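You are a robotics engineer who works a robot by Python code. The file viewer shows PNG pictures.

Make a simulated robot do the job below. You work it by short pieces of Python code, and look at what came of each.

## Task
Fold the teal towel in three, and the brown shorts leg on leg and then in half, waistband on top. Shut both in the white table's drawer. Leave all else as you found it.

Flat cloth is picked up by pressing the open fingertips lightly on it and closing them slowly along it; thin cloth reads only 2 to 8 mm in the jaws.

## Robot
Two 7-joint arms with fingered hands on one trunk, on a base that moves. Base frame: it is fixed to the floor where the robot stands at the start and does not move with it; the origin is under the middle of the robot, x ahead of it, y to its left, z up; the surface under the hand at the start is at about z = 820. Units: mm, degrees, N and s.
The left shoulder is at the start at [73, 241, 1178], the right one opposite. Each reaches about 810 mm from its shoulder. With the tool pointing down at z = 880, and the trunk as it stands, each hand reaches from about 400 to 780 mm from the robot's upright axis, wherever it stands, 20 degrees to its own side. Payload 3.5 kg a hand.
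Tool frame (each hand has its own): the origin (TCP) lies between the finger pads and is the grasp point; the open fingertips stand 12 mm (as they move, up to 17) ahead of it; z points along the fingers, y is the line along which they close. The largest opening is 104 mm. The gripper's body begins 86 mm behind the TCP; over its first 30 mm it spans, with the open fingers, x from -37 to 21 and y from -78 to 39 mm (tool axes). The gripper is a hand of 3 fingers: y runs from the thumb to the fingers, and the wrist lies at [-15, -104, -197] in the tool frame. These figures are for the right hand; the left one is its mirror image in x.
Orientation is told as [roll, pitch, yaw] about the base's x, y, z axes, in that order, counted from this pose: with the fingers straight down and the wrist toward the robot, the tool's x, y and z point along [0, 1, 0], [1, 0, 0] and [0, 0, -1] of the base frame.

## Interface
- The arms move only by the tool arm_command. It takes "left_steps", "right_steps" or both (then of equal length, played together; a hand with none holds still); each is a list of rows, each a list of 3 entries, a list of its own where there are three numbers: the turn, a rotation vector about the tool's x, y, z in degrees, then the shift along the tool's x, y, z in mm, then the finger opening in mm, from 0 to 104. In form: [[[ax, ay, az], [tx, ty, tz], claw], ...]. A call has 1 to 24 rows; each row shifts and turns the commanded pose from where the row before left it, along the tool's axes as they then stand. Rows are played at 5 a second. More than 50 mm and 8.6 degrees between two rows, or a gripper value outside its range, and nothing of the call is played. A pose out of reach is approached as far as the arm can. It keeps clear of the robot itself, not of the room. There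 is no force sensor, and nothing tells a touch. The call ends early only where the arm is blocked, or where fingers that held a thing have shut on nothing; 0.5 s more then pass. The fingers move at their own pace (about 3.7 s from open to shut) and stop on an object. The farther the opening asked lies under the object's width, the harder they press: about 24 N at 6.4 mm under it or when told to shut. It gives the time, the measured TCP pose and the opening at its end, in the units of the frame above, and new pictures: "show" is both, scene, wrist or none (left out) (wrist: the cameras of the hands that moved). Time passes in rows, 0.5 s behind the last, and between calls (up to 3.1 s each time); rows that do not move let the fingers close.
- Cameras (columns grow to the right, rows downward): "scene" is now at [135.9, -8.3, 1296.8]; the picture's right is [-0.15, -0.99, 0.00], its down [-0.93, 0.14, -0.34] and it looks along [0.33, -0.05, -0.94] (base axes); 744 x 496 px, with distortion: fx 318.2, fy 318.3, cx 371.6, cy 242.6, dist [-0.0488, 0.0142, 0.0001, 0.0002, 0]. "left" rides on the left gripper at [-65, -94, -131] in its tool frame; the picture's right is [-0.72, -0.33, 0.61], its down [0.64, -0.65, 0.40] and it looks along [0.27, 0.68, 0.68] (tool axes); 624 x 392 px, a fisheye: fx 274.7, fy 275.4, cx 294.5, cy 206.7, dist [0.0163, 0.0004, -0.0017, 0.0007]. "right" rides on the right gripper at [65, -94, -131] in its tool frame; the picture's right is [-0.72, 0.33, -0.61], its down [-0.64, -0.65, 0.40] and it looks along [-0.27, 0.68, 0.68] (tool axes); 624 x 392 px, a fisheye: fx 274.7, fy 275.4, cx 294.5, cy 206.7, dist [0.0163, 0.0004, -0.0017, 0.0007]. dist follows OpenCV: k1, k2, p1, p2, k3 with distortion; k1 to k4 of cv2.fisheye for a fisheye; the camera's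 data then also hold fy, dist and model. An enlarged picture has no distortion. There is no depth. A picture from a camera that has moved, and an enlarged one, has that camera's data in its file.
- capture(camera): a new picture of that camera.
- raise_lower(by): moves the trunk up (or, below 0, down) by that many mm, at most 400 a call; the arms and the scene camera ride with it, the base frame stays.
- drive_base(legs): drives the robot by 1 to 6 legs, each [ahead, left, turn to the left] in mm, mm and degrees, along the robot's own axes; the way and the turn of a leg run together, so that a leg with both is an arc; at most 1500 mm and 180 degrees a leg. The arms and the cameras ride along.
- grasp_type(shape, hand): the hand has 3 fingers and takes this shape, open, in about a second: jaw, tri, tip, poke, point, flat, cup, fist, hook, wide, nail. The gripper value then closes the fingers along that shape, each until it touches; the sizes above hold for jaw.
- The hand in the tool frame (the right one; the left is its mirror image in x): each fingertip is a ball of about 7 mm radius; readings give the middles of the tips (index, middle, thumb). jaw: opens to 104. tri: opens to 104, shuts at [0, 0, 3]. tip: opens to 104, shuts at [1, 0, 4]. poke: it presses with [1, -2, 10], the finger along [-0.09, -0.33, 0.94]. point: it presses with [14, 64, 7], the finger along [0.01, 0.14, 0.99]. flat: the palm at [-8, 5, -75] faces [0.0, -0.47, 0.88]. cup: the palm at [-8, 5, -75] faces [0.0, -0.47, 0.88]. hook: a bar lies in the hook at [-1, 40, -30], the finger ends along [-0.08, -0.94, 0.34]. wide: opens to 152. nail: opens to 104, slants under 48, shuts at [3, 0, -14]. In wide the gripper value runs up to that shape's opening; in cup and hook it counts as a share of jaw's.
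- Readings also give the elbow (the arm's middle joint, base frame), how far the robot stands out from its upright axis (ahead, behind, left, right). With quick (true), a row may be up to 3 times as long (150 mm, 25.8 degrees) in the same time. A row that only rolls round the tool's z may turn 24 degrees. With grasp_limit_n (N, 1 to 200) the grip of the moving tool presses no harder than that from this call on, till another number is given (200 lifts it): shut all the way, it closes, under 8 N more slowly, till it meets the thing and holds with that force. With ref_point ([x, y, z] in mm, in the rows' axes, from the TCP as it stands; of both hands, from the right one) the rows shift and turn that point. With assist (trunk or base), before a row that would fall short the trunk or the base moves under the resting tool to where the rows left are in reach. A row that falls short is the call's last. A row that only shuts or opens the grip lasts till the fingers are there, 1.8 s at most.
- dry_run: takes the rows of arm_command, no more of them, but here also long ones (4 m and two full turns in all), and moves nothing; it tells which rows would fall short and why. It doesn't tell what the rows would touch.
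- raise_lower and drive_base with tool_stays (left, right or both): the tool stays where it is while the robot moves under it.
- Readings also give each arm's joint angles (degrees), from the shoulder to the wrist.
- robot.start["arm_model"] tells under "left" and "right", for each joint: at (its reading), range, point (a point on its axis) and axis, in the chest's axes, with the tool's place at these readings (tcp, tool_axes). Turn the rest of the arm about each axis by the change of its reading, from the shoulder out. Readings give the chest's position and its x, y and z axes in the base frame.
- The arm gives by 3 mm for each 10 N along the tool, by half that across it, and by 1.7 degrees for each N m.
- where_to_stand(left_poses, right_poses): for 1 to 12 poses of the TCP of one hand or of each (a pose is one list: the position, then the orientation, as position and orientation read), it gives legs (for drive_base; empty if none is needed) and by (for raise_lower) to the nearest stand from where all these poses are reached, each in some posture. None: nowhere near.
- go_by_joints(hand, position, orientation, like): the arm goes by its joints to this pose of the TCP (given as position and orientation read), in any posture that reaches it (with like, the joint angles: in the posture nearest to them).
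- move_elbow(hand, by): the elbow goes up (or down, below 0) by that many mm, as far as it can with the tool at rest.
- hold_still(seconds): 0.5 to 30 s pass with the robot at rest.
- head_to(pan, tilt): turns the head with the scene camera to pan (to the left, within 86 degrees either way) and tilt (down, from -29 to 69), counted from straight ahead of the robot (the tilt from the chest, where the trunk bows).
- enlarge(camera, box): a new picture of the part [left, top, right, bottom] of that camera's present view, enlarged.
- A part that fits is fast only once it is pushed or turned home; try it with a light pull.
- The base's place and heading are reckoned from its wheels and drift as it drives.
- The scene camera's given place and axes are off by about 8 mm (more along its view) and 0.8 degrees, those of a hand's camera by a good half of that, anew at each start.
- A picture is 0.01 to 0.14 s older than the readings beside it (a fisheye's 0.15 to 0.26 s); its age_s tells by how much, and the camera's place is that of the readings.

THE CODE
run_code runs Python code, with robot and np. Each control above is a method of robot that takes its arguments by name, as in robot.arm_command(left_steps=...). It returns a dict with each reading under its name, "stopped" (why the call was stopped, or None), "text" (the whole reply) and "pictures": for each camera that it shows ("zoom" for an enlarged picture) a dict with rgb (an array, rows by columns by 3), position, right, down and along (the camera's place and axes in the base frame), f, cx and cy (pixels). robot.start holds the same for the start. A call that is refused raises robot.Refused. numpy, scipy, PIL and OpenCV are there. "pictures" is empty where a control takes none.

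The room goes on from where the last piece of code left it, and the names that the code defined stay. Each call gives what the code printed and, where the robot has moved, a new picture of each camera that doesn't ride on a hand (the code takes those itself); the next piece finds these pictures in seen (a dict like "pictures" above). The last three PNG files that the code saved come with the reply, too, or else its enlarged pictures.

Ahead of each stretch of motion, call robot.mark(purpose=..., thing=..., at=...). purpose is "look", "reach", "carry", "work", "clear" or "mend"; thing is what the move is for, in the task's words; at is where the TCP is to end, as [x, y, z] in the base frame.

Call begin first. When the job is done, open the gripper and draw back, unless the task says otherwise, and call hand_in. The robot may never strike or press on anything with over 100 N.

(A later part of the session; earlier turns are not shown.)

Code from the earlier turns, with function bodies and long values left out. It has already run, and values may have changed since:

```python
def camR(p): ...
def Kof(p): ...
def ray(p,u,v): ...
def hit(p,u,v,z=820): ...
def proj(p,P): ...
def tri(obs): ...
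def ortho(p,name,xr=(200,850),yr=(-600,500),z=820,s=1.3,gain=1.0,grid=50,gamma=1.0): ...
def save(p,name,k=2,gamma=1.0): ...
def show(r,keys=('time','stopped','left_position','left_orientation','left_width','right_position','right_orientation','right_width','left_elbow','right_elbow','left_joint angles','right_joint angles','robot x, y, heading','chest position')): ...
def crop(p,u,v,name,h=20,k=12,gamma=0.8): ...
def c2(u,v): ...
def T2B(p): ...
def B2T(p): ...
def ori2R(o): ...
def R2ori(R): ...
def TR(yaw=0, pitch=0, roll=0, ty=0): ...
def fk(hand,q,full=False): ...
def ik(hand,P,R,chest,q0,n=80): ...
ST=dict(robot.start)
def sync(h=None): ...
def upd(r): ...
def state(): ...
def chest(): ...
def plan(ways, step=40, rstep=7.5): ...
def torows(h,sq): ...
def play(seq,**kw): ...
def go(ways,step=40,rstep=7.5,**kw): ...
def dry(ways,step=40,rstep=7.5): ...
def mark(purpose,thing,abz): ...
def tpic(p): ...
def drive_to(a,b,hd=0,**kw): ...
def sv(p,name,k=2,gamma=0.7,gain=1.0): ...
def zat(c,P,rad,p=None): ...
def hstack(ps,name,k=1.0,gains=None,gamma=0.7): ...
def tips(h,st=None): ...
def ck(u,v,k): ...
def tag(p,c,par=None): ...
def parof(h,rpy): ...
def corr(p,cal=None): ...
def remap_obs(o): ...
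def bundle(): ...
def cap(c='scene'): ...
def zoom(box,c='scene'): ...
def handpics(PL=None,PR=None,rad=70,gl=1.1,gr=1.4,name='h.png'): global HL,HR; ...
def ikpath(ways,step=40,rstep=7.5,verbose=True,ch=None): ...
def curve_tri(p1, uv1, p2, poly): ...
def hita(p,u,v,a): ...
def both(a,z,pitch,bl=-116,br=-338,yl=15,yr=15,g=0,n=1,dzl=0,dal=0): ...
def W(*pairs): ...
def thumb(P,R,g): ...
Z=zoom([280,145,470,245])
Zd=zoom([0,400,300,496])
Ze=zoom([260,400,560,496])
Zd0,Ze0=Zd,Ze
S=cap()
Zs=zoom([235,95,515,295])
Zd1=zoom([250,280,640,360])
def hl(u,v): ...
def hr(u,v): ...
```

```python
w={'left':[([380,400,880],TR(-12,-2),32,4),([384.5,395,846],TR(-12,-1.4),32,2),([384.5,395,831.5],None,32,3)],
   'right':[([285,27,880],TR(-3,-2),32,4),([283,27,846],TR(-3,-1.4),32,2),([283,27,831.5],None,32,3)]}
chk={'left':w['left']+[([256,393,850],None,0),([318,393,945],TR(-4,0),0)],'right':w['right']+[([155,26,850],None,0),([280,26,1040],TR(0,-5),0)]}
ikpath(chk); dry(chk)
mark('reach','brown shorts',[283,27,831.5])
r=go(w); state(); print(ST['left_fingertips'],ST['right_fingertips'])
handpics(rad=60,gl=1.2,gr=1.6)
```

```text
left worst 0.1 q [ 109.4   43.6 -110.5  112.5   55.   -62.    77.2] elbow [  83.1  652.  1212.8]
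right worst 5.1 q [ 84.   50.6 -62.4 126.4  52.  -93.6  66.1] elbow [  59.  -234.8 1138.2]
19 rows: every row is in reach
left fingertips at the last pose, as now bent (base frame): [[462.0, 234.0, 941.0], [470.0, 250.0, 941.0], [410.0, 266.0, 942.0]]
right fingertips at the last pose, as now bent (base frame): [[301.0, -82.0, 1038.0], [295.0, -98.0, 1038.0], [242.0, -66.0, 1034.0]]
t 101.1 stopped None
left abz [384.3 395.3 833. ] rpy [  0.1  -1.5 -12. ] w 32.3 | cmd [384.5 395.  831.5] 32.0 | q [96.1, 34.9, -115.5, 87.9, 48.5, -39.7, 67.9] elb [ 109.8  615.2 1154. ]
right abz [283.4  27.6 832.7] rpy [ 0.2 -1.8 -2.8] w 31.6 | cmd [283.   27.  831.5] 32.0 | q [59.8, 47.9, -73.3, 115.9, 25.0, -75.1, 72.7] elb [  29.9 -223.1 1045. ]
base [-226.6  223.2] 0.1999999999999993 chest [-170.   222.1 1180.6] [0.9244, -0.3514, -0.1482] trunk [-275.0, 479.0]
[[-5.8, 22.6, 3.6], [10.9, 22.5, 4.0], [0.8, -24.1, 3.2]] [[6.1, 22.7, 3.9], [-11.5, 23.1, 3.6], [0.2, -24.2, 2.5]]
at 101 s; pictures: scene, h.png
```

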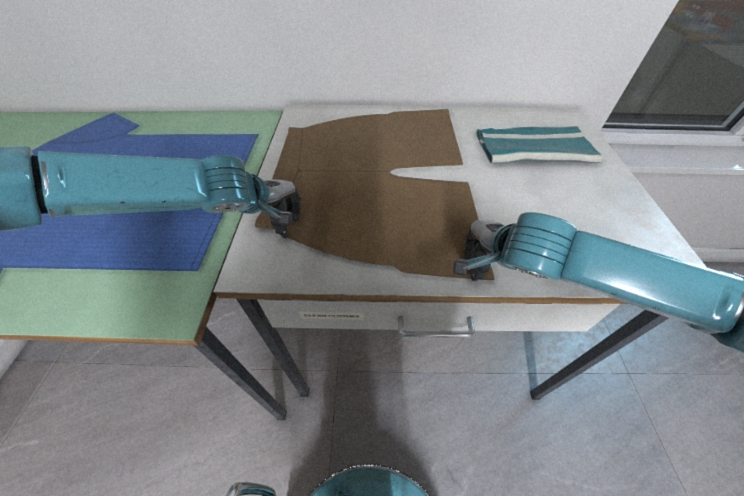

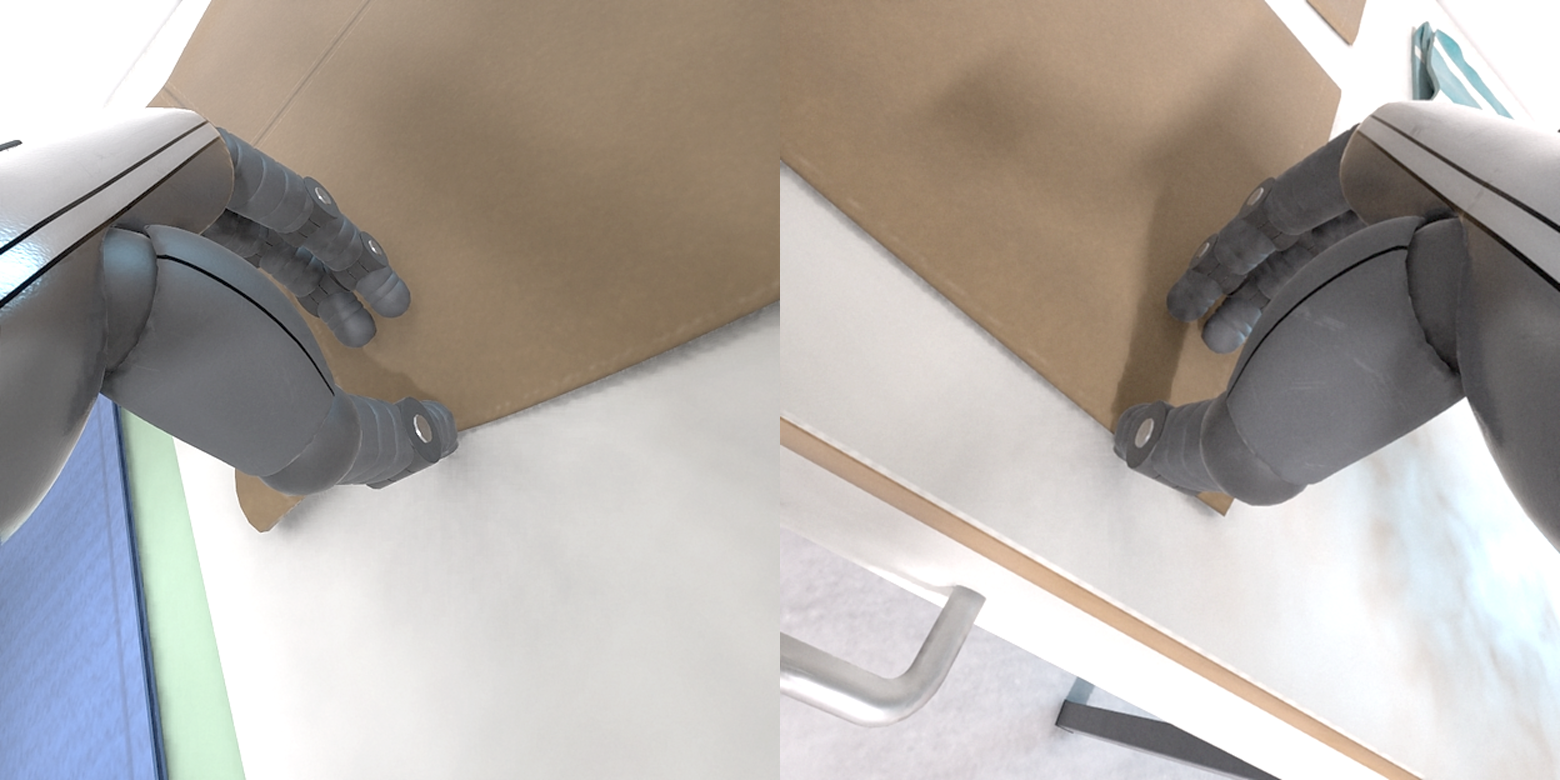

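```python
w={'left':[([394,393,830.5],None,0,9),(None,None,0,3)],'right':[([293,26.5,830.5],None,0,9),(None,None,0,3)]}
r=go(w); state(); print(ST['left_fingertips'],ST['right_fingertips'])
handpics(rad=50,gl=1.2,gr=1.6)
```

```text
t 104.0 stopped None
left abz [394.6 393.  832.9] rpy [  0.   -1.6 -12.1] w 5.4 | cmd [394.  393.  830.5] 0.0 | q [95.8, 33.4, -115.2, 84.7, 50.5, -38.6, 65.8] elb [ 114.   607.2 1153. ]
right abz [294.   26.8 834. ] rpy [ 0.3 -1.9 -2.8] w 0.0 | cmd [293.   26.5 830.5] 0.0 | q [60.4, 47.1, -72.9, 113.6, 25.9, -74.2, 71.4] elb [  34.2 -220.4 1045. ]
base [-226.5  223.2] 0.1999999999999993 chest [-170.3  222.2 1180.6] [0.9245, -0.3514, -0.148] trunk [-275.0, 479.0]
[[-5.5, 10.6, 3.6], [10.6, 5.1, 2.4], [-2.6, -0.3, -0.4]] [[5.5, 5.3, 5.6], [-10.8, 2.0, 5.6], [0.7, -4.0, 4.3]]
at 104 s; pictures: scene, h.png
```

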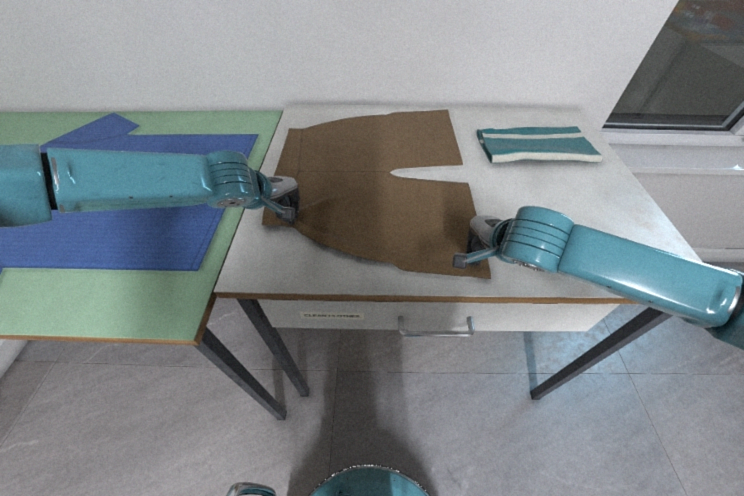

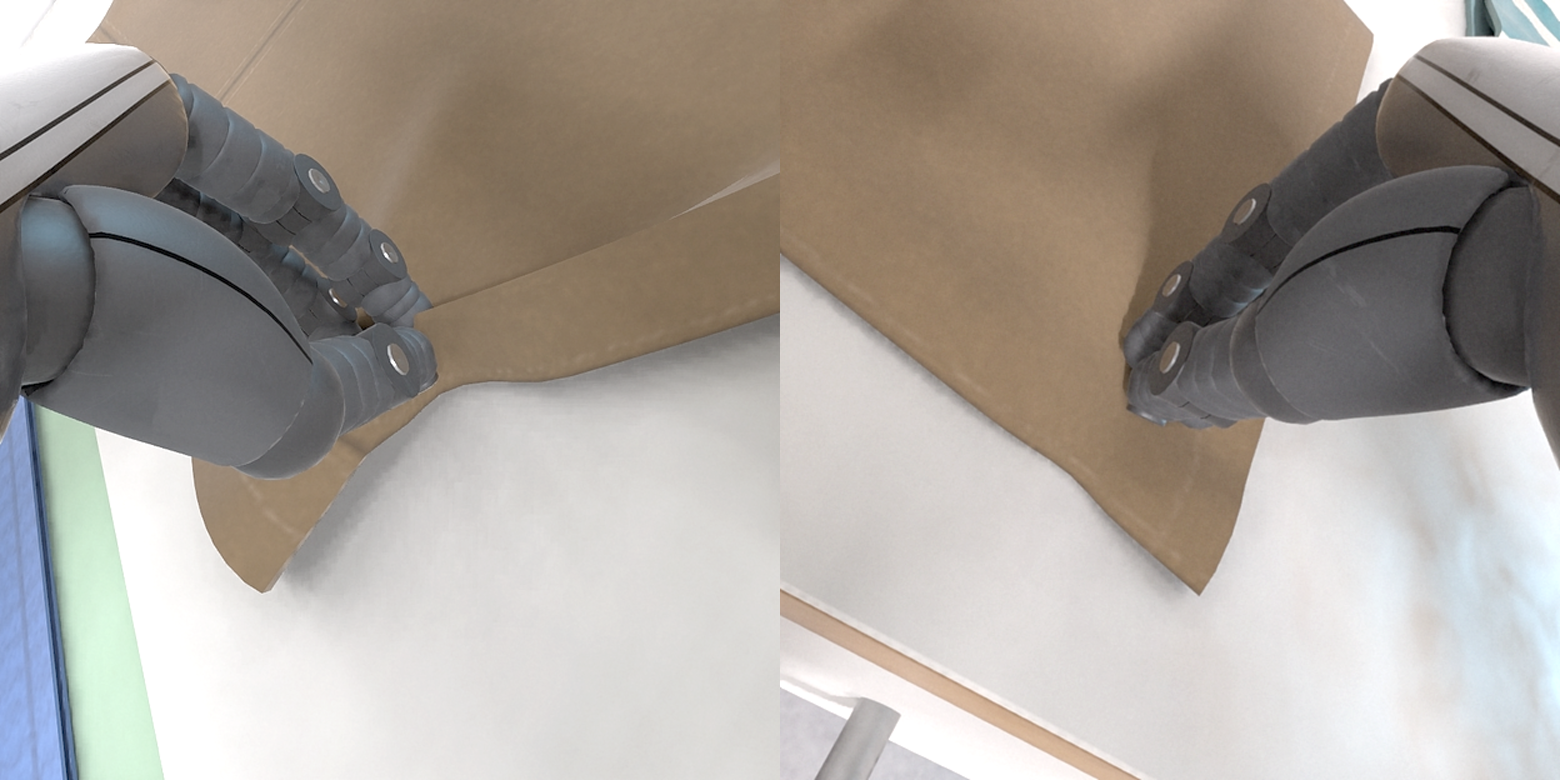

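```python
print(hit(*hr(1070,468),z=825),hit(*hr(1200,595),z=825),hit(*hr(900,345),z=825))
E=hit(*hr(1070,468),z=825)
mark('mend','brown shorts',[E[0]+30,30,830.5])
w={'right':[([293,27,841],None,8,2),([E[0]+30,30,841],TR(-3,-2.5),46,6),(None,None,46,1),([E[0]+30,30,830.5],None,46,3)]}
r=go(w); state(); print(ST['right_fingertips'])
handpics(rad=50,gl=1.2,gr=1.6)
```

```text
[263.  38. 825.] [255.3  -1.8 825. ] [264.8  80.3 825. ]
t 106.9 stopped None
left abz [394.8 392.3 833.2] rpy [  0.   -1.6 -12. ] w 4.1 | cmd [394.  393.  830.5] 0.0 | q [95.8, 33.3, -115.2, 84.7, 50.6, -38.7, 65.8] elb [ 114.   607.2 1153. ]
right abz [293.3  29.7 832.8] rpy [ 0.3 -2.3 -2.9] w 45.6 | cmd [293.   30.  830.5] 46.0 | q [59.9, 46.7, -72.7, 113.8, 24.9, -74.5, 71.8] elb [  34.5 -218.1 1042. ]
base [-226.6  223.2] 0.1999999999999993 chest [-170.2  222.1 1180.6] [0.9244, -0.3514, -0.1481] trunk [-275.0, 479.0]
[[6.3, 30.2, 4.7], [-11.5, 29.4, 4.6], [-0.6, -30.5, 3.1]]
at 107 s; pictures: scene, h.png
```

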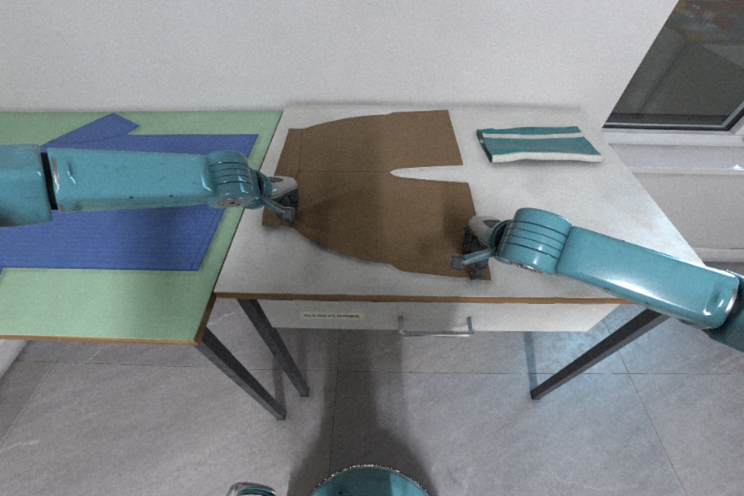

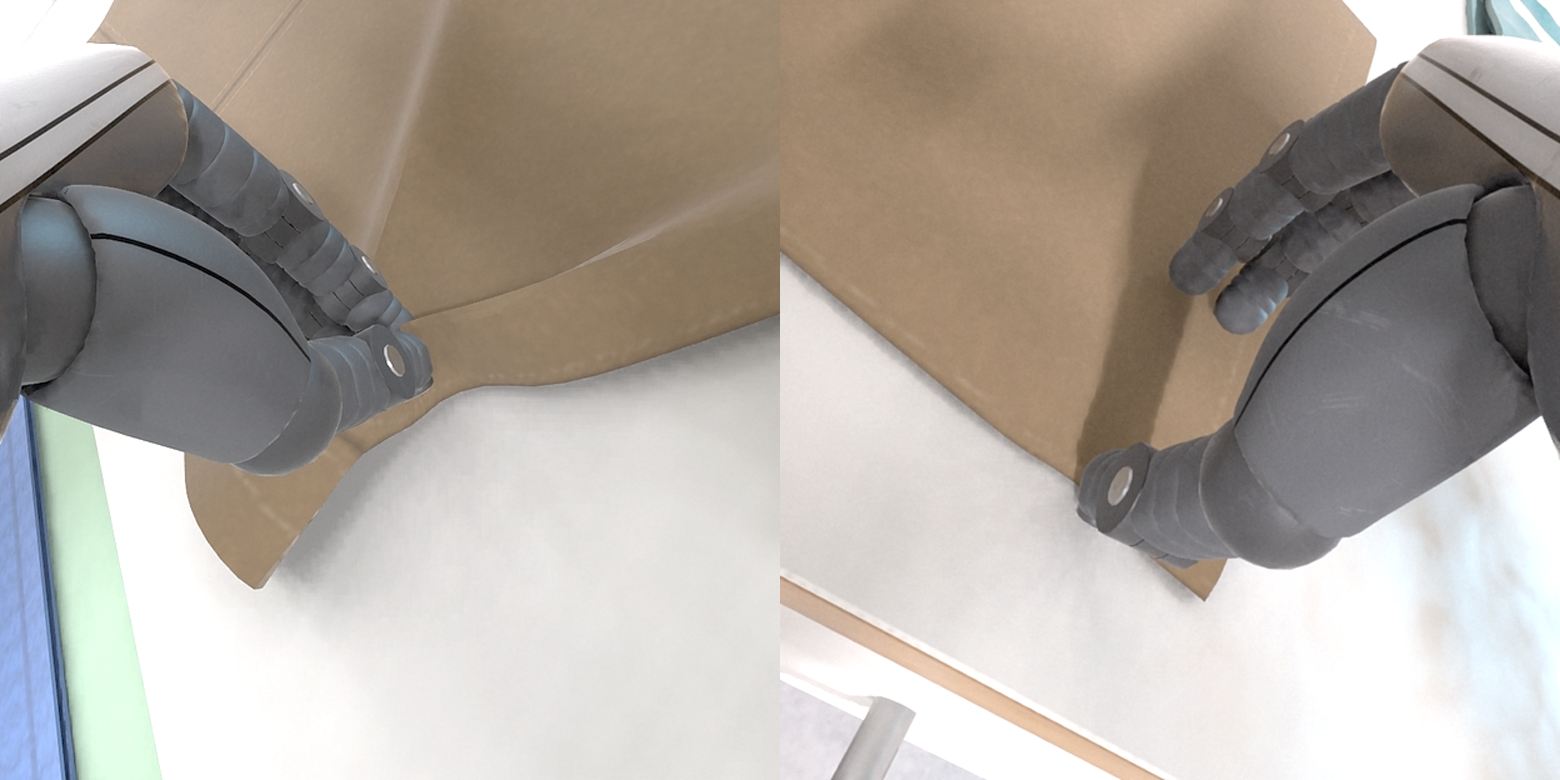

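```python
w={'right':[([304,29.5,830.5],None,0,12),(None,None,0,3)]}
r=go(w); state(); print(ST['left_fingertips'],ST['right_fingertips'])
handpics(rad=50,gl=1.2,gr=1.6)
```

```text
t 111.1 stopped None
left abz [394.9 392.3 833. ] rpy [  0.   -1.6 -12. ] w 4.1 | cmd [394.  393.  830.5] 0.0 | q [95.8, 33.3, -115.2, 84.7, 50.6, -38.7, 65.8] elb [ 114.9  607.5 1153. ]
right abz [303.9  29.7 832.5] rpy [ 0.3 -2.3 -2.9] w 7.1 | cmd [304.   29.5 830.5] 0.0 | q [60.4, 45.7, -72.4, 111.4, 25.5, -73.5, 70.6] elb [  38.4 -214.5 1042. ]
base [-226.6  223.2] 0.1999999999999993 chest [-170.1  222.1 1180.6] [0.9244, -0.3514, -0.1482] trunk [-275.0, 479.0]
[[-0.4, 11.9, 2.7], [10.5, 5.0, 2.4], [-2.5, -0.5, 0.1]] [[5.4, 10.3, 4.0], [-11.8, 10.9, 3.0], [1.7, -3.4, 0.9]]
at 111 s; pictures: scene, h.png
```

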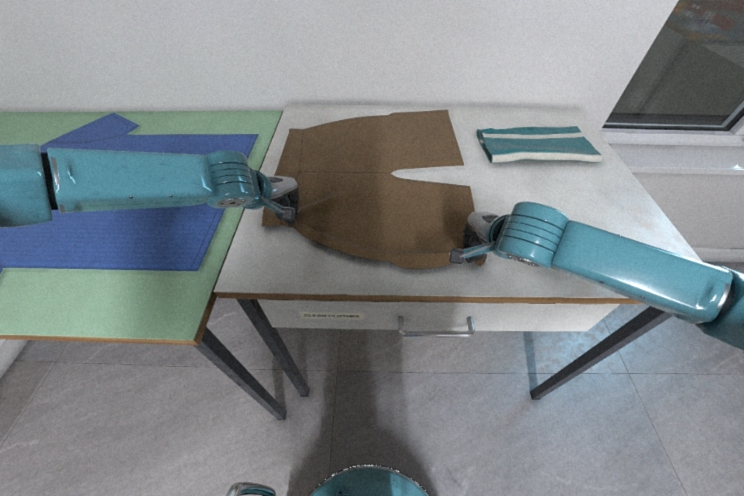

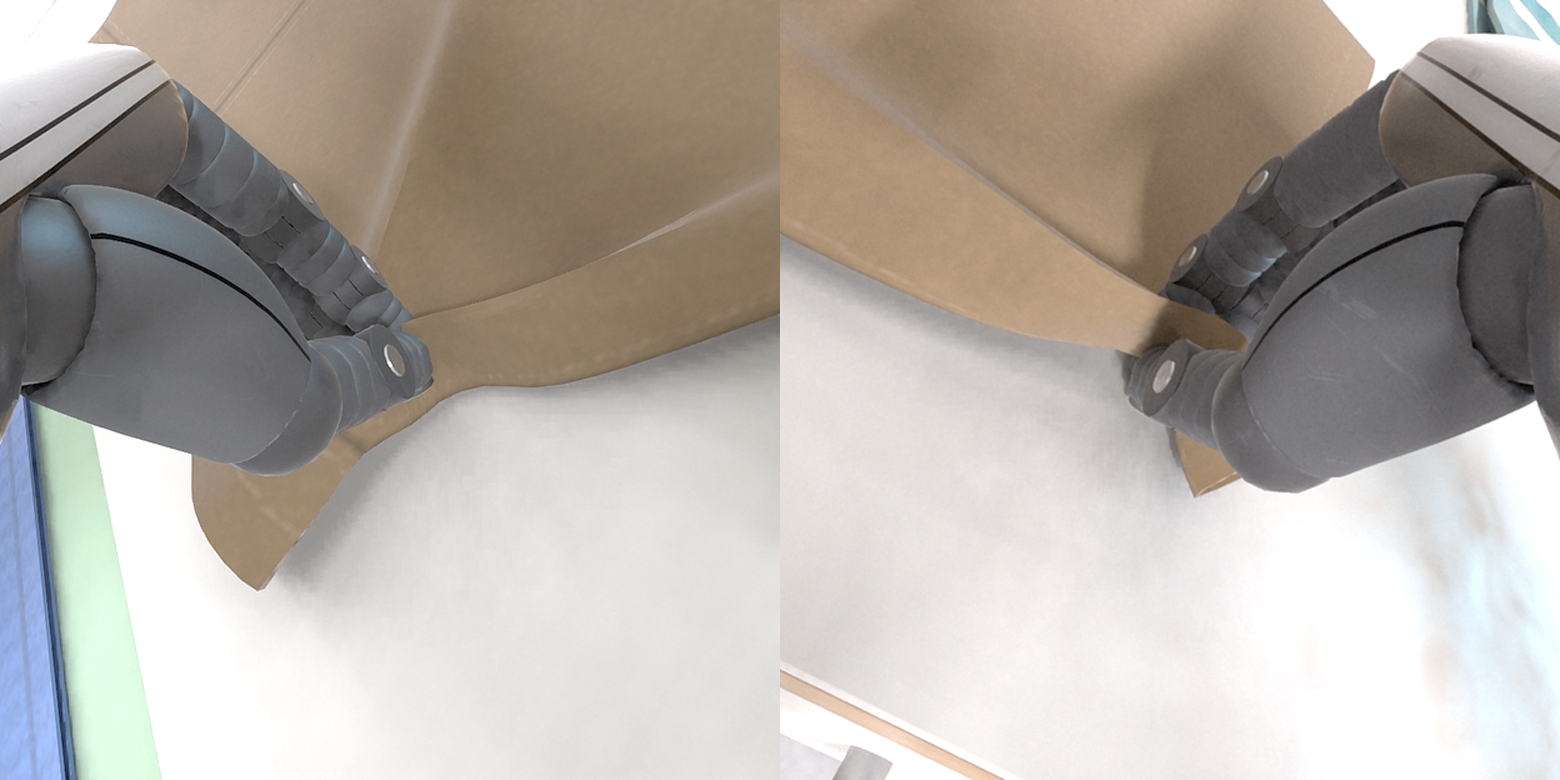

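```python
mark('work','brown shorts',[166,29.5,850])
w={'left':[([388,393,846],None,0,2),([256,393,850],None,0,7)],'right':[([298,29.5,846],None,0,2),([166,29.5,850],None,0,7)]}
r=go(w); state(); print(ST['left_fingertips'],ST['right_fingertips'])
S=cap(); ortho(S,'o.png',xr=(100,850),yr=(-150,600),z=827,s=1.4,gamma=0.8,gain=1.2)
handpics(rad=80,gl=1.2,gr=1.6)
```

```text
t 113.4 stopped None
left abz [256.6 393.3 849.8] rpy [  0.   -1.5 -11.9] w 4.1 | cmd [256. 393. 850.] 0.0 | q [95.7, 48.7, -115.0, 121.8, 31.4, -57.5, 84.5] elb [  66.4  672.5 1155. ]
right abz [166.   29.8 850.7] rpy [ 0.3 -2.2 -2.9] w 7.1 | cmd [166.   29.5 850. ] 0.0 | q [51.9, 56.2, -75.9, 141.7, 15.6, -88.7, 83.6] elb [ -12.1 -253.1 1044. ]
base [-226.6  223.2] 0.1999999999999993 chest [-169.6  222.1 1180.9] [0.9244, -0.3514, -0.1485] trunk [-275.0, 479.0]
[[-1.1, 10.3, 4.5], [10.5, 5.0, 2.4], [-2.5, -0.5, 0.1]] [[5.4, 10.3, 4.0], [-10.4, 11.3, 2.9], [1.7, -3.4, 0.9]]
at 114 s; pictures: scene, o.png, h.png
```

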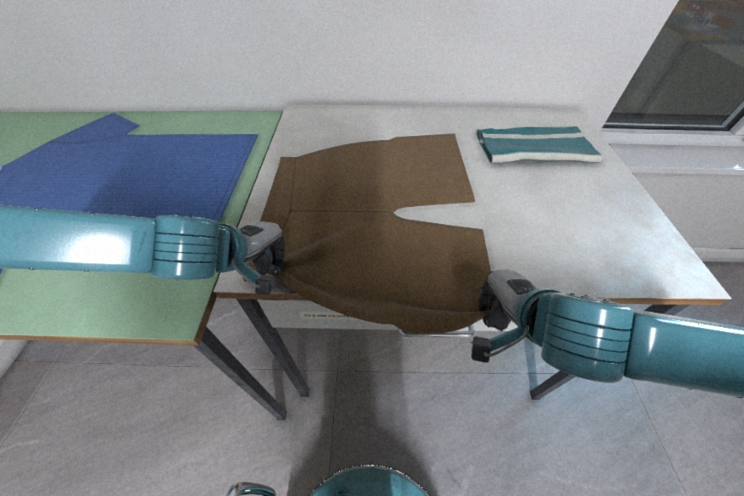

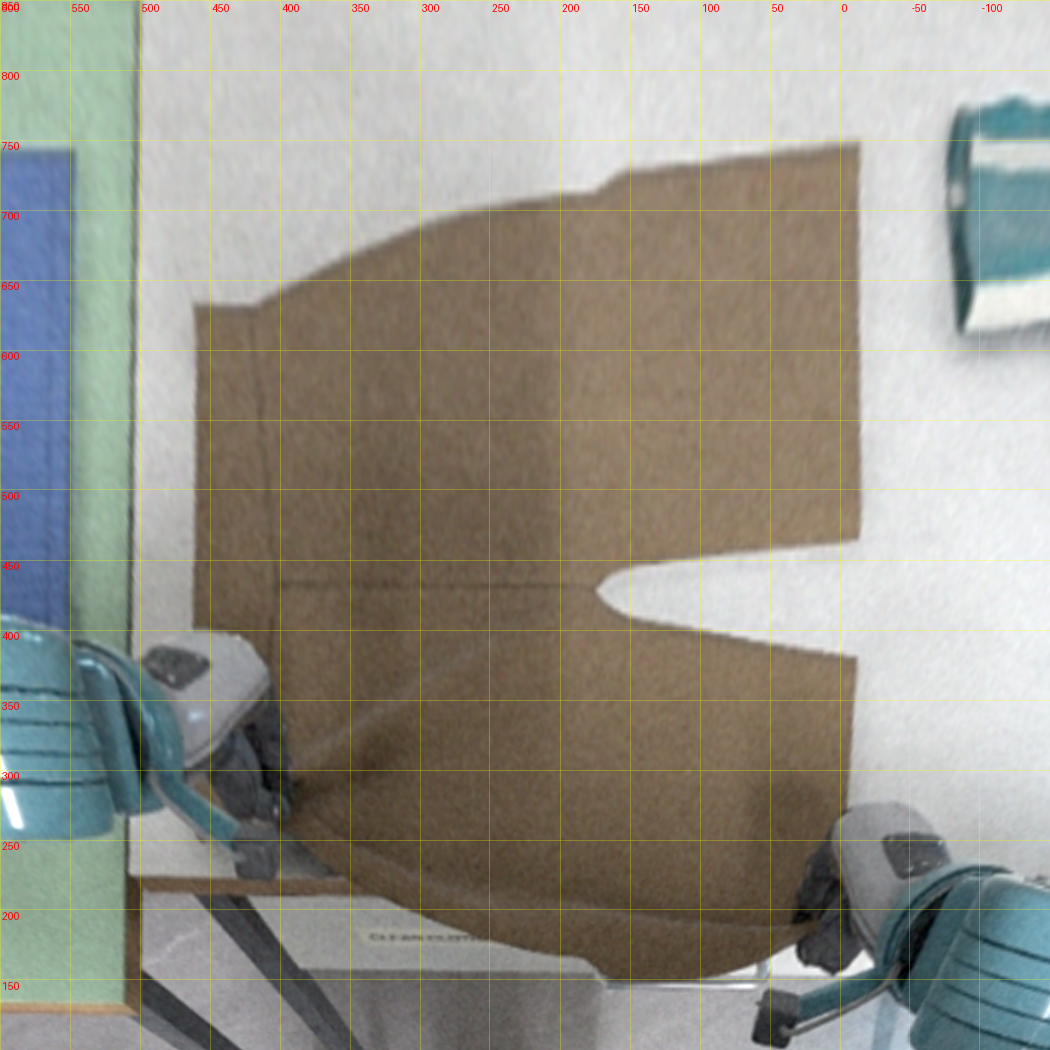

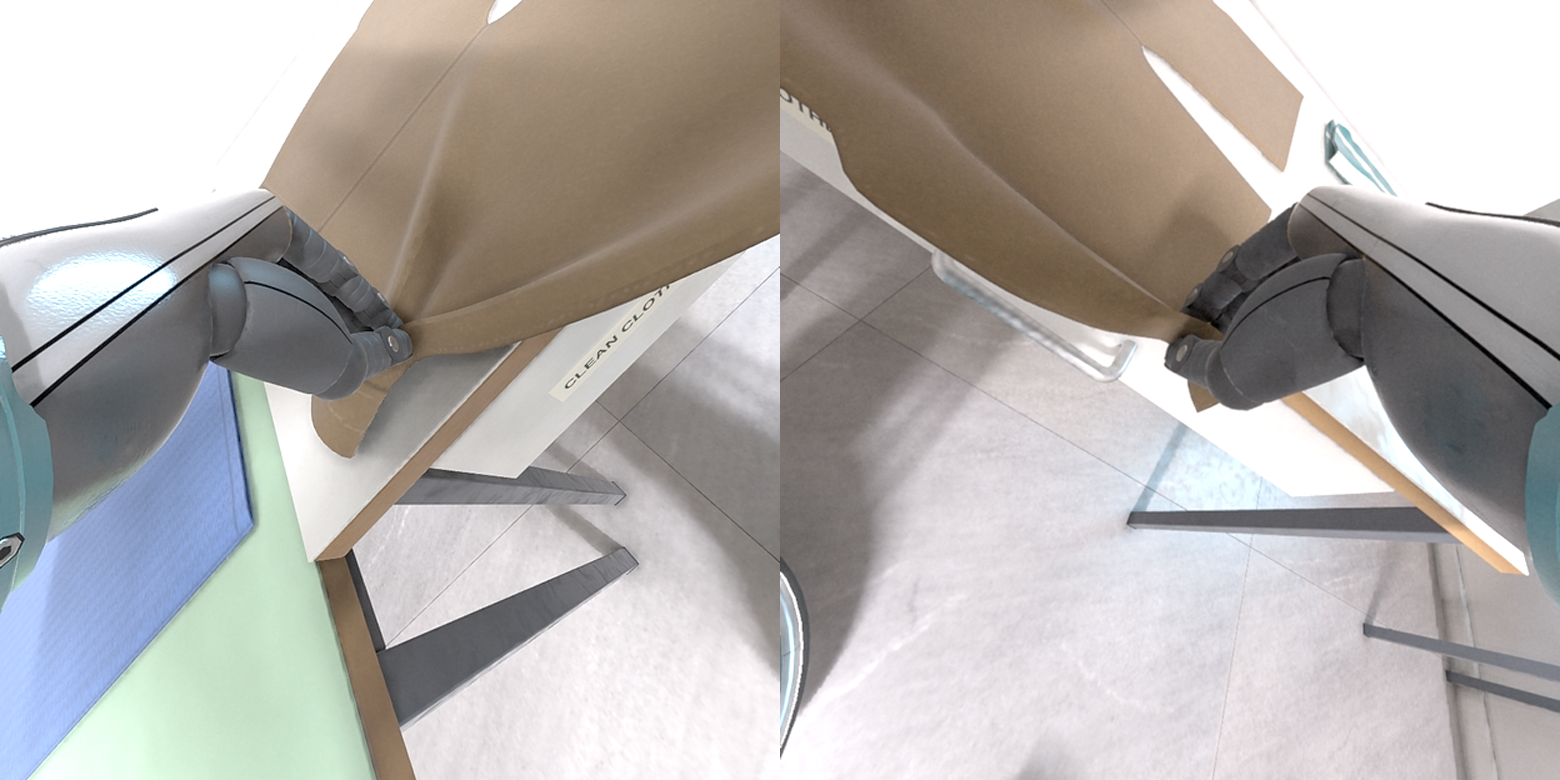

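```python
print('green leg',hit(S,283,418,z=0),'white leg',hit(S,305,395,z=0))
mark('work','brown shorts',[483,29,1030])
w={'left':[([277,393,887],TR(-10,-2),0,3),([296,393,922],TR(-7,-3),0,3),([316,393,946],TR(-4,-4),0,2)],
   'right':[([196,29,916],TR(-2,-8),0,3),([238,29,988],TR(-1,-10),0,3),([283,29,1030],TR(0,-8),0,2)]}
ikpath(w); dry(w)
r=go(w); state()
if not r['stopped']:
    r=drive_to(-26,223,0.2); state(); print(ST['left_fingertips'],ST['right_fingertips'])
    S=cap(); sv(S,'s.png',gamma=0.8)
    handpics([500,390,860],[500,60,900],rad=170,gl=1.2,gr=1.6)
```

```text
green leg [170.4 550.5   0. ] white leg [252.9 478.3   0. ]
left worst 0.0 q [ 107.3   45.4 -109.1  116.3   48.   -63.4   80.9] elbow [  78.5  659.3 1203.7]
right worst 10.6 q [ 89.4  53.  -72.3 128.5  49.  -87.8  71.3] elbow [  54.  -241.9 1154.2]
8 rows: right hand would fall short: row 3 (row 3: joint 4 at its end (1 is at the shoulder); short by 23.0 mm and 2.0 degrees; another posture of the arm reaches the last pose; with assist the robot looks for a place from which the rows are in reach)
left fingertips at the last pose, as now bent (base frame): [[445.0, 248.0, 943.0], [446.0, 261.0, 944.0], [435.0, 252.0, 946.0]]
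right fingertips at the last pose, as now bent (base frame): [[287.0, -74.0, 1028.0], [280.0, -90.0, 1029.0], [271.0, -73.0, 1029.0]]
STOPPED None ['left', 'right']
time: 115.4
left_position: [399.4, 267.8, 887.1]
left_orientation: [0.0, -1.9, -31.0]
left_width: 4.1
left_shape: jaw
left_fingertips: [[-1.1, 10.3, 4.5], [10.5, 5.0, 2.4], [-2.5, -0.5, 0.1]]
left_joint angles: [101.4, 48.1, -113.5, 120.8, 39.2, -58.8, 82.2]
left_elbow: [306.0, 601.0, 1177.0]
right_position: [185.6, -40.6, 895.6]
right_orientation: [0.1, -6.0, -23.3]
right_width: 7.1
right_shape: jaw
right_fingertips: [[5.4, 10.3, 4.0], [-10.4, 11.3, 2.9], [1.7, -3.4, 0.9]]
right_joint angles: [56.8, 56.3, -71.4, 143.8, 20.2, -91.6, 81.0]
right_elbow: [-91.0, -237.0, 1058.0]
right hand out of reach, approached as far as the arm can: row 3 (row 3: joint 4 at its end (1 is at the shoulder); sh
t 115.4 stopped None
left abz [276.9 393.1 887.1] rpy [ -0.   -1.9 -10. ] w 4.1 | cmd [276.9 393.1 887.1] 0.0 | q [101.4, 48.1, -113.5, 120.8, 39.2, -58.8, 82.2] elb [  70.3  670.7 1177. ]
right abz [187.8  28.6 895.6] rpy [ 0.1 -6.  -2.3] w 7.1 | cmd [187.8  28.6 895.6] 0.0 | q [56.8, 56.3, -71.4, 143.8, 20.2, -91.6, 81.0] elb [  -0.  -253.9 1058. ]
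base [-226.6  223.2] 0.1999999999999993 chest [-169.6  222.1 1180.6] [0.9244, -0.3514, -0.1486] trunk [-275.0, 479.0]
t 117.3 stopped None
left abz [476.1 397.6 886.8] rpy [ 0.  -1.8 -9.5] w 4.1 | cmd [476.1 397.6 886.8] 0.0 | q [101.4, 48.0, -113.5, 120.6, 39.2, -58.7, 82.1] elb [ 266.4  673.2 1177. ]
right abz [389.   32.4 894.7] rpy [ 0.1 -6.  -1.9] w 7.1 | cmd [389.   32.4 894.7] 0.0 | q [56.6, 56.3, -71.5, 143.8, 20.0, -91.6, 81.1] elb [ 202.4 -251.1 1057. ]
base [-24.  221.8] 0.8000000000000007 chest [  30.6  223.1 1180.6] [0.9271, -0.3439, -0.1492] trunk [-275.0, 479.0]
[[-1.1, 10.3, 4.5], [10.5, 5.0, 2.4], [-2.5, -0.5, 0.1]] [[5.4, 10.3, 4.0], [-10.9, 10.2, 2.4], [1.7, -3.4, 0.9]]
at 118 s; pictures: scene, s.png, h.png
```

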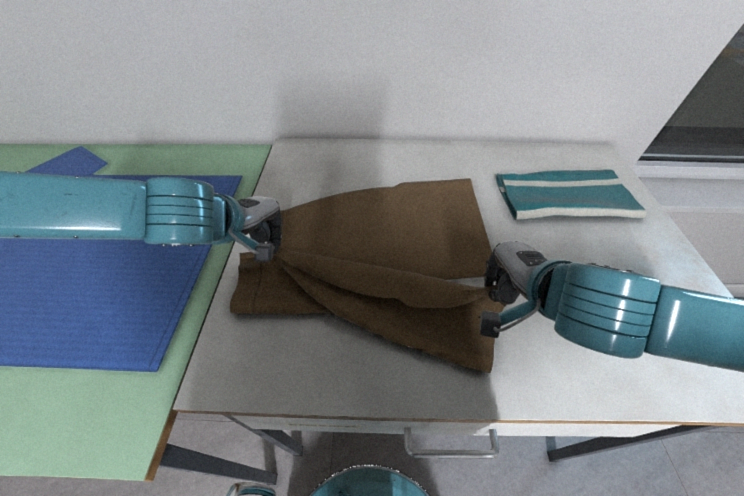

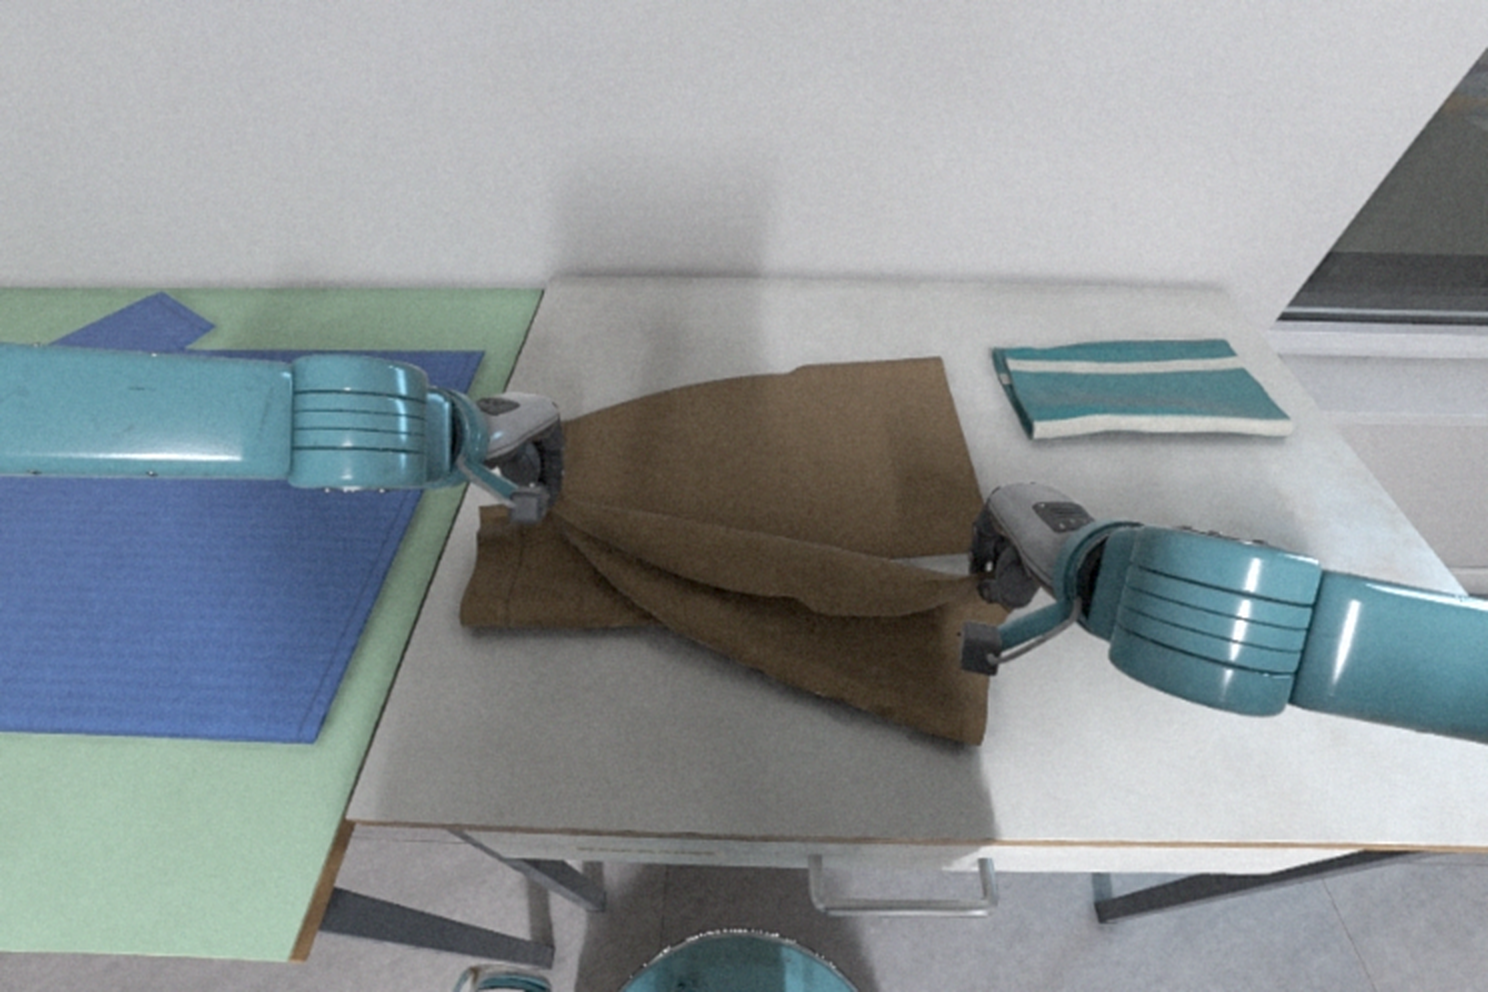

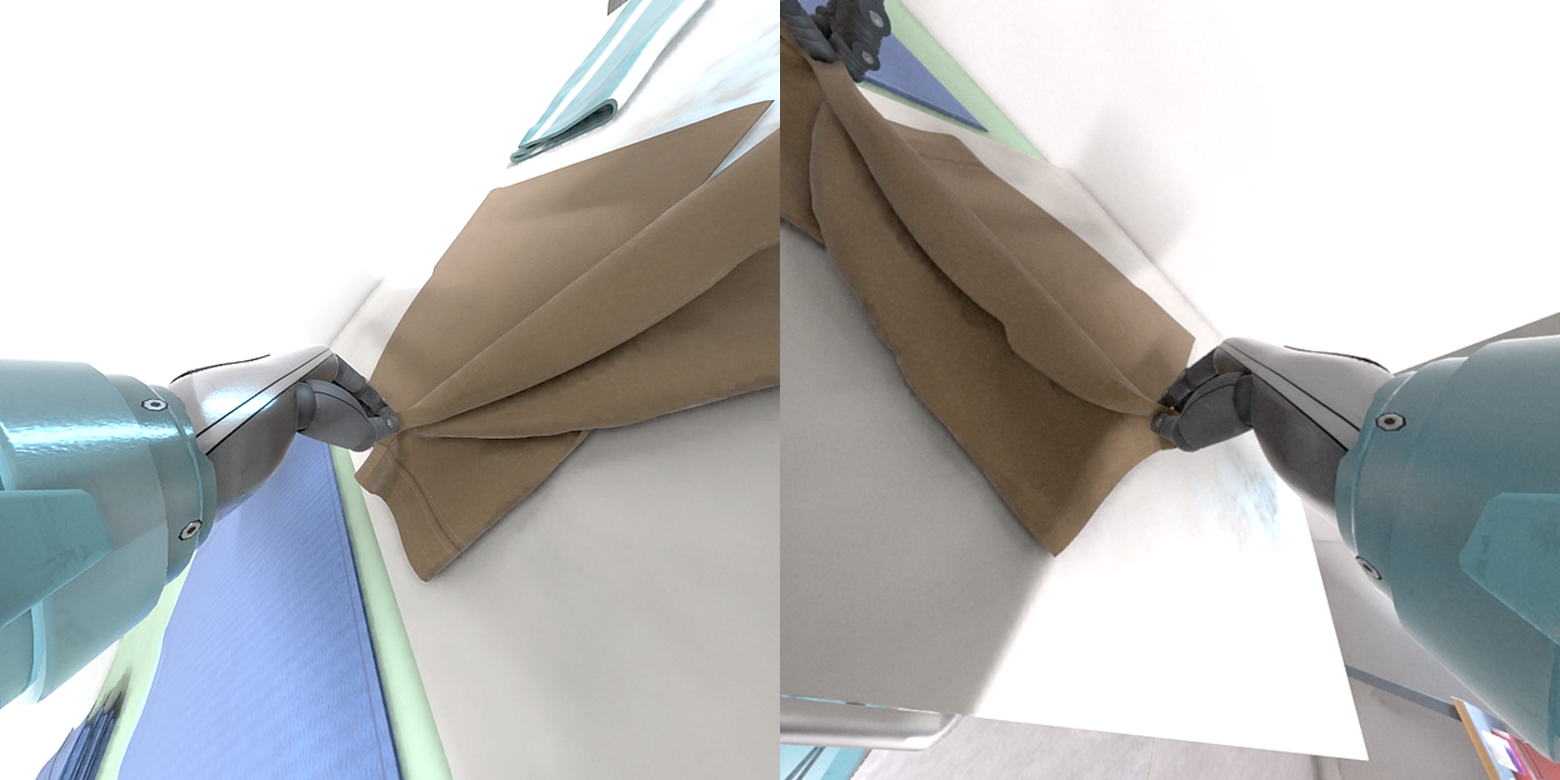

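```python
def reach_ok(w,**k):
    r=dry(w,**k); return 'every row is in reach' in r['text']
mark('work','brown shorts',[650,27,920])
w={'left':[([470,395,935],TR(-4,-4),0,3),([478,394,970],TR(0,-4),0,3),([512,393,958],TR(4,-3),0,2),([548,393,925],TR(8,-2),0,3),([570,393,890],TR(10,-1),0,3)],
   'right':[([415,31,985],TR(0,-8),0,3),([455,30,1058],TR(0,-8),0,3),([515,29,1052],TR(1,-6),0,2),([595,28,1000],TR(2,-4),0,3),([650,27,922],TR(3,-2),0,3)]}
if reach_ok(w):
    r=go(w); state(); print(ST['left_fingertips'],ST['right_fingertips'])
    S=cap(); sv(S,'s.png',gamma=0.8); ortho(S,'o.png',xr=(300,850),yr=(-150,600),z=827,s=1.6,gamma=0.8,gain=1.2)
    handpics([590,370,840],[660,50,860],rad=150,gl=1.2,gr=1.6)
```

```text
14 rows: right hand would fall short: row 1 (row 1: joint 4 at its end (1 is at the shoulder); short by 21.0 mm and 1.0 degrees; another posture of the arm reaches the last pose; with assist the robot looks for a place from which the rows are in reach)
left fingertips at the last pose, as now bent (base frame): [[682.0, 160.0, 887.0], [680.0, 173.0, 889.0], [671.0, 161.0, 891.0]]
right fingertips at the last pose, as now bent (base frame): [[629.0, -205.0, 919.0], [622.0, -221.0, 920.0], [613.0, -205.0, 921.0]]
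at 118 s; pictures: scene
```

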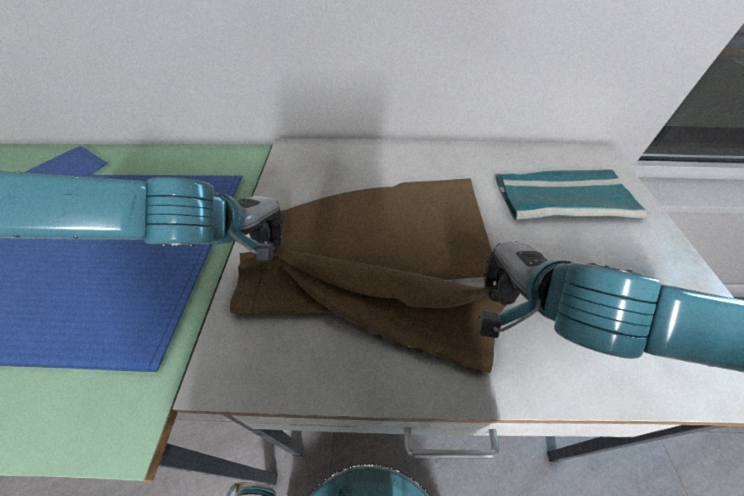

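```python
w={'left':[([476,396,900],TR(-8,-2),0,1),([472,395,940],TR(-4,-4),0,2),([478,394,970],TR(0,-4),0,3),([512,393,958],TR(4,-3),0,2),([548,393,925],TR(8,-2),0,3),([570,393,890],TR(10,-1),0,3)],
   'right':[([415,32,912],TR(-2,-3),0,1),([440,31,980],TR(0,-2),0,2),([465,30,1058],TR(0,-4),0,3),([520,29,1052],TR(1,-4),0,2),([595,28,1000],TR(2,-3),0,3),([650,27,922],TR(3,-2),0,3)]}
if reach_ok(w):
    r=go(w); state(); print(ST['left_fingertips'],ST['right_fingertips'])
    S=cap(); sv(S,'s.png',gamma=0.8); ortho(S,'o.png',xr=(300,850),yr=(-150,600),z=827,s=1.6,gamma=0.8,gain=1.2)
    handpics([590,370,840],[660,50,860],rad=150,gl=1.2,gr=1.6)
```

```text
14 rows: every row is in reach
left fingertips at the last pose, as now bent (base frame): [[682.0, 160.0, 887.0], [680.0, 173.0, 889.0], [671.0, 161.0, 890.0]]
right fingertips at the last pose, as now bent (base frame): [[628.0, -205.0, 919.0], [622.0, -221.0, 920.0], [612.0, -205.0, 922.0]]
t 120.9 stopped None
left abz [570.  392.8 890. ] rpy [ 0.1 -1.1 10. ] w 3.7 | cmd [570. 393. 890.] 0.0 | q [99.8, 33.1, -109.2, 96.2, 48.5, -64.8, 88.1] elb [ 313.6  608.8 1174. ]
right abz [649.5  27.5 922.7] rpy [-0.1 -1.9  3.1] w 7.1 | cmd [650.  27. 922.] 0.0 | q [76.1, 31.5, -63.8, 76.6, 44.0, -67.5, 39.7] elb [ 309.3 -150.1 1086. ]
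base [-23.5 221.8] 0.6000000000000014 chest [  30.4  223.1 1180.8] [0.9272, -0.3439, -0.1484] trunk [-275.0, 479.0]
[[-1.1, 10.3, 4.5], [10.5, 5.0, 2.4], [-2.5, -0.5, 0.1]] [[5.4, 10.3, 4.0], [-10.9, 10.2, 2.4], [1.7, -3.4, 0.9]]
at 121 s; pictures: scene, s.png, o.png, h.png
```

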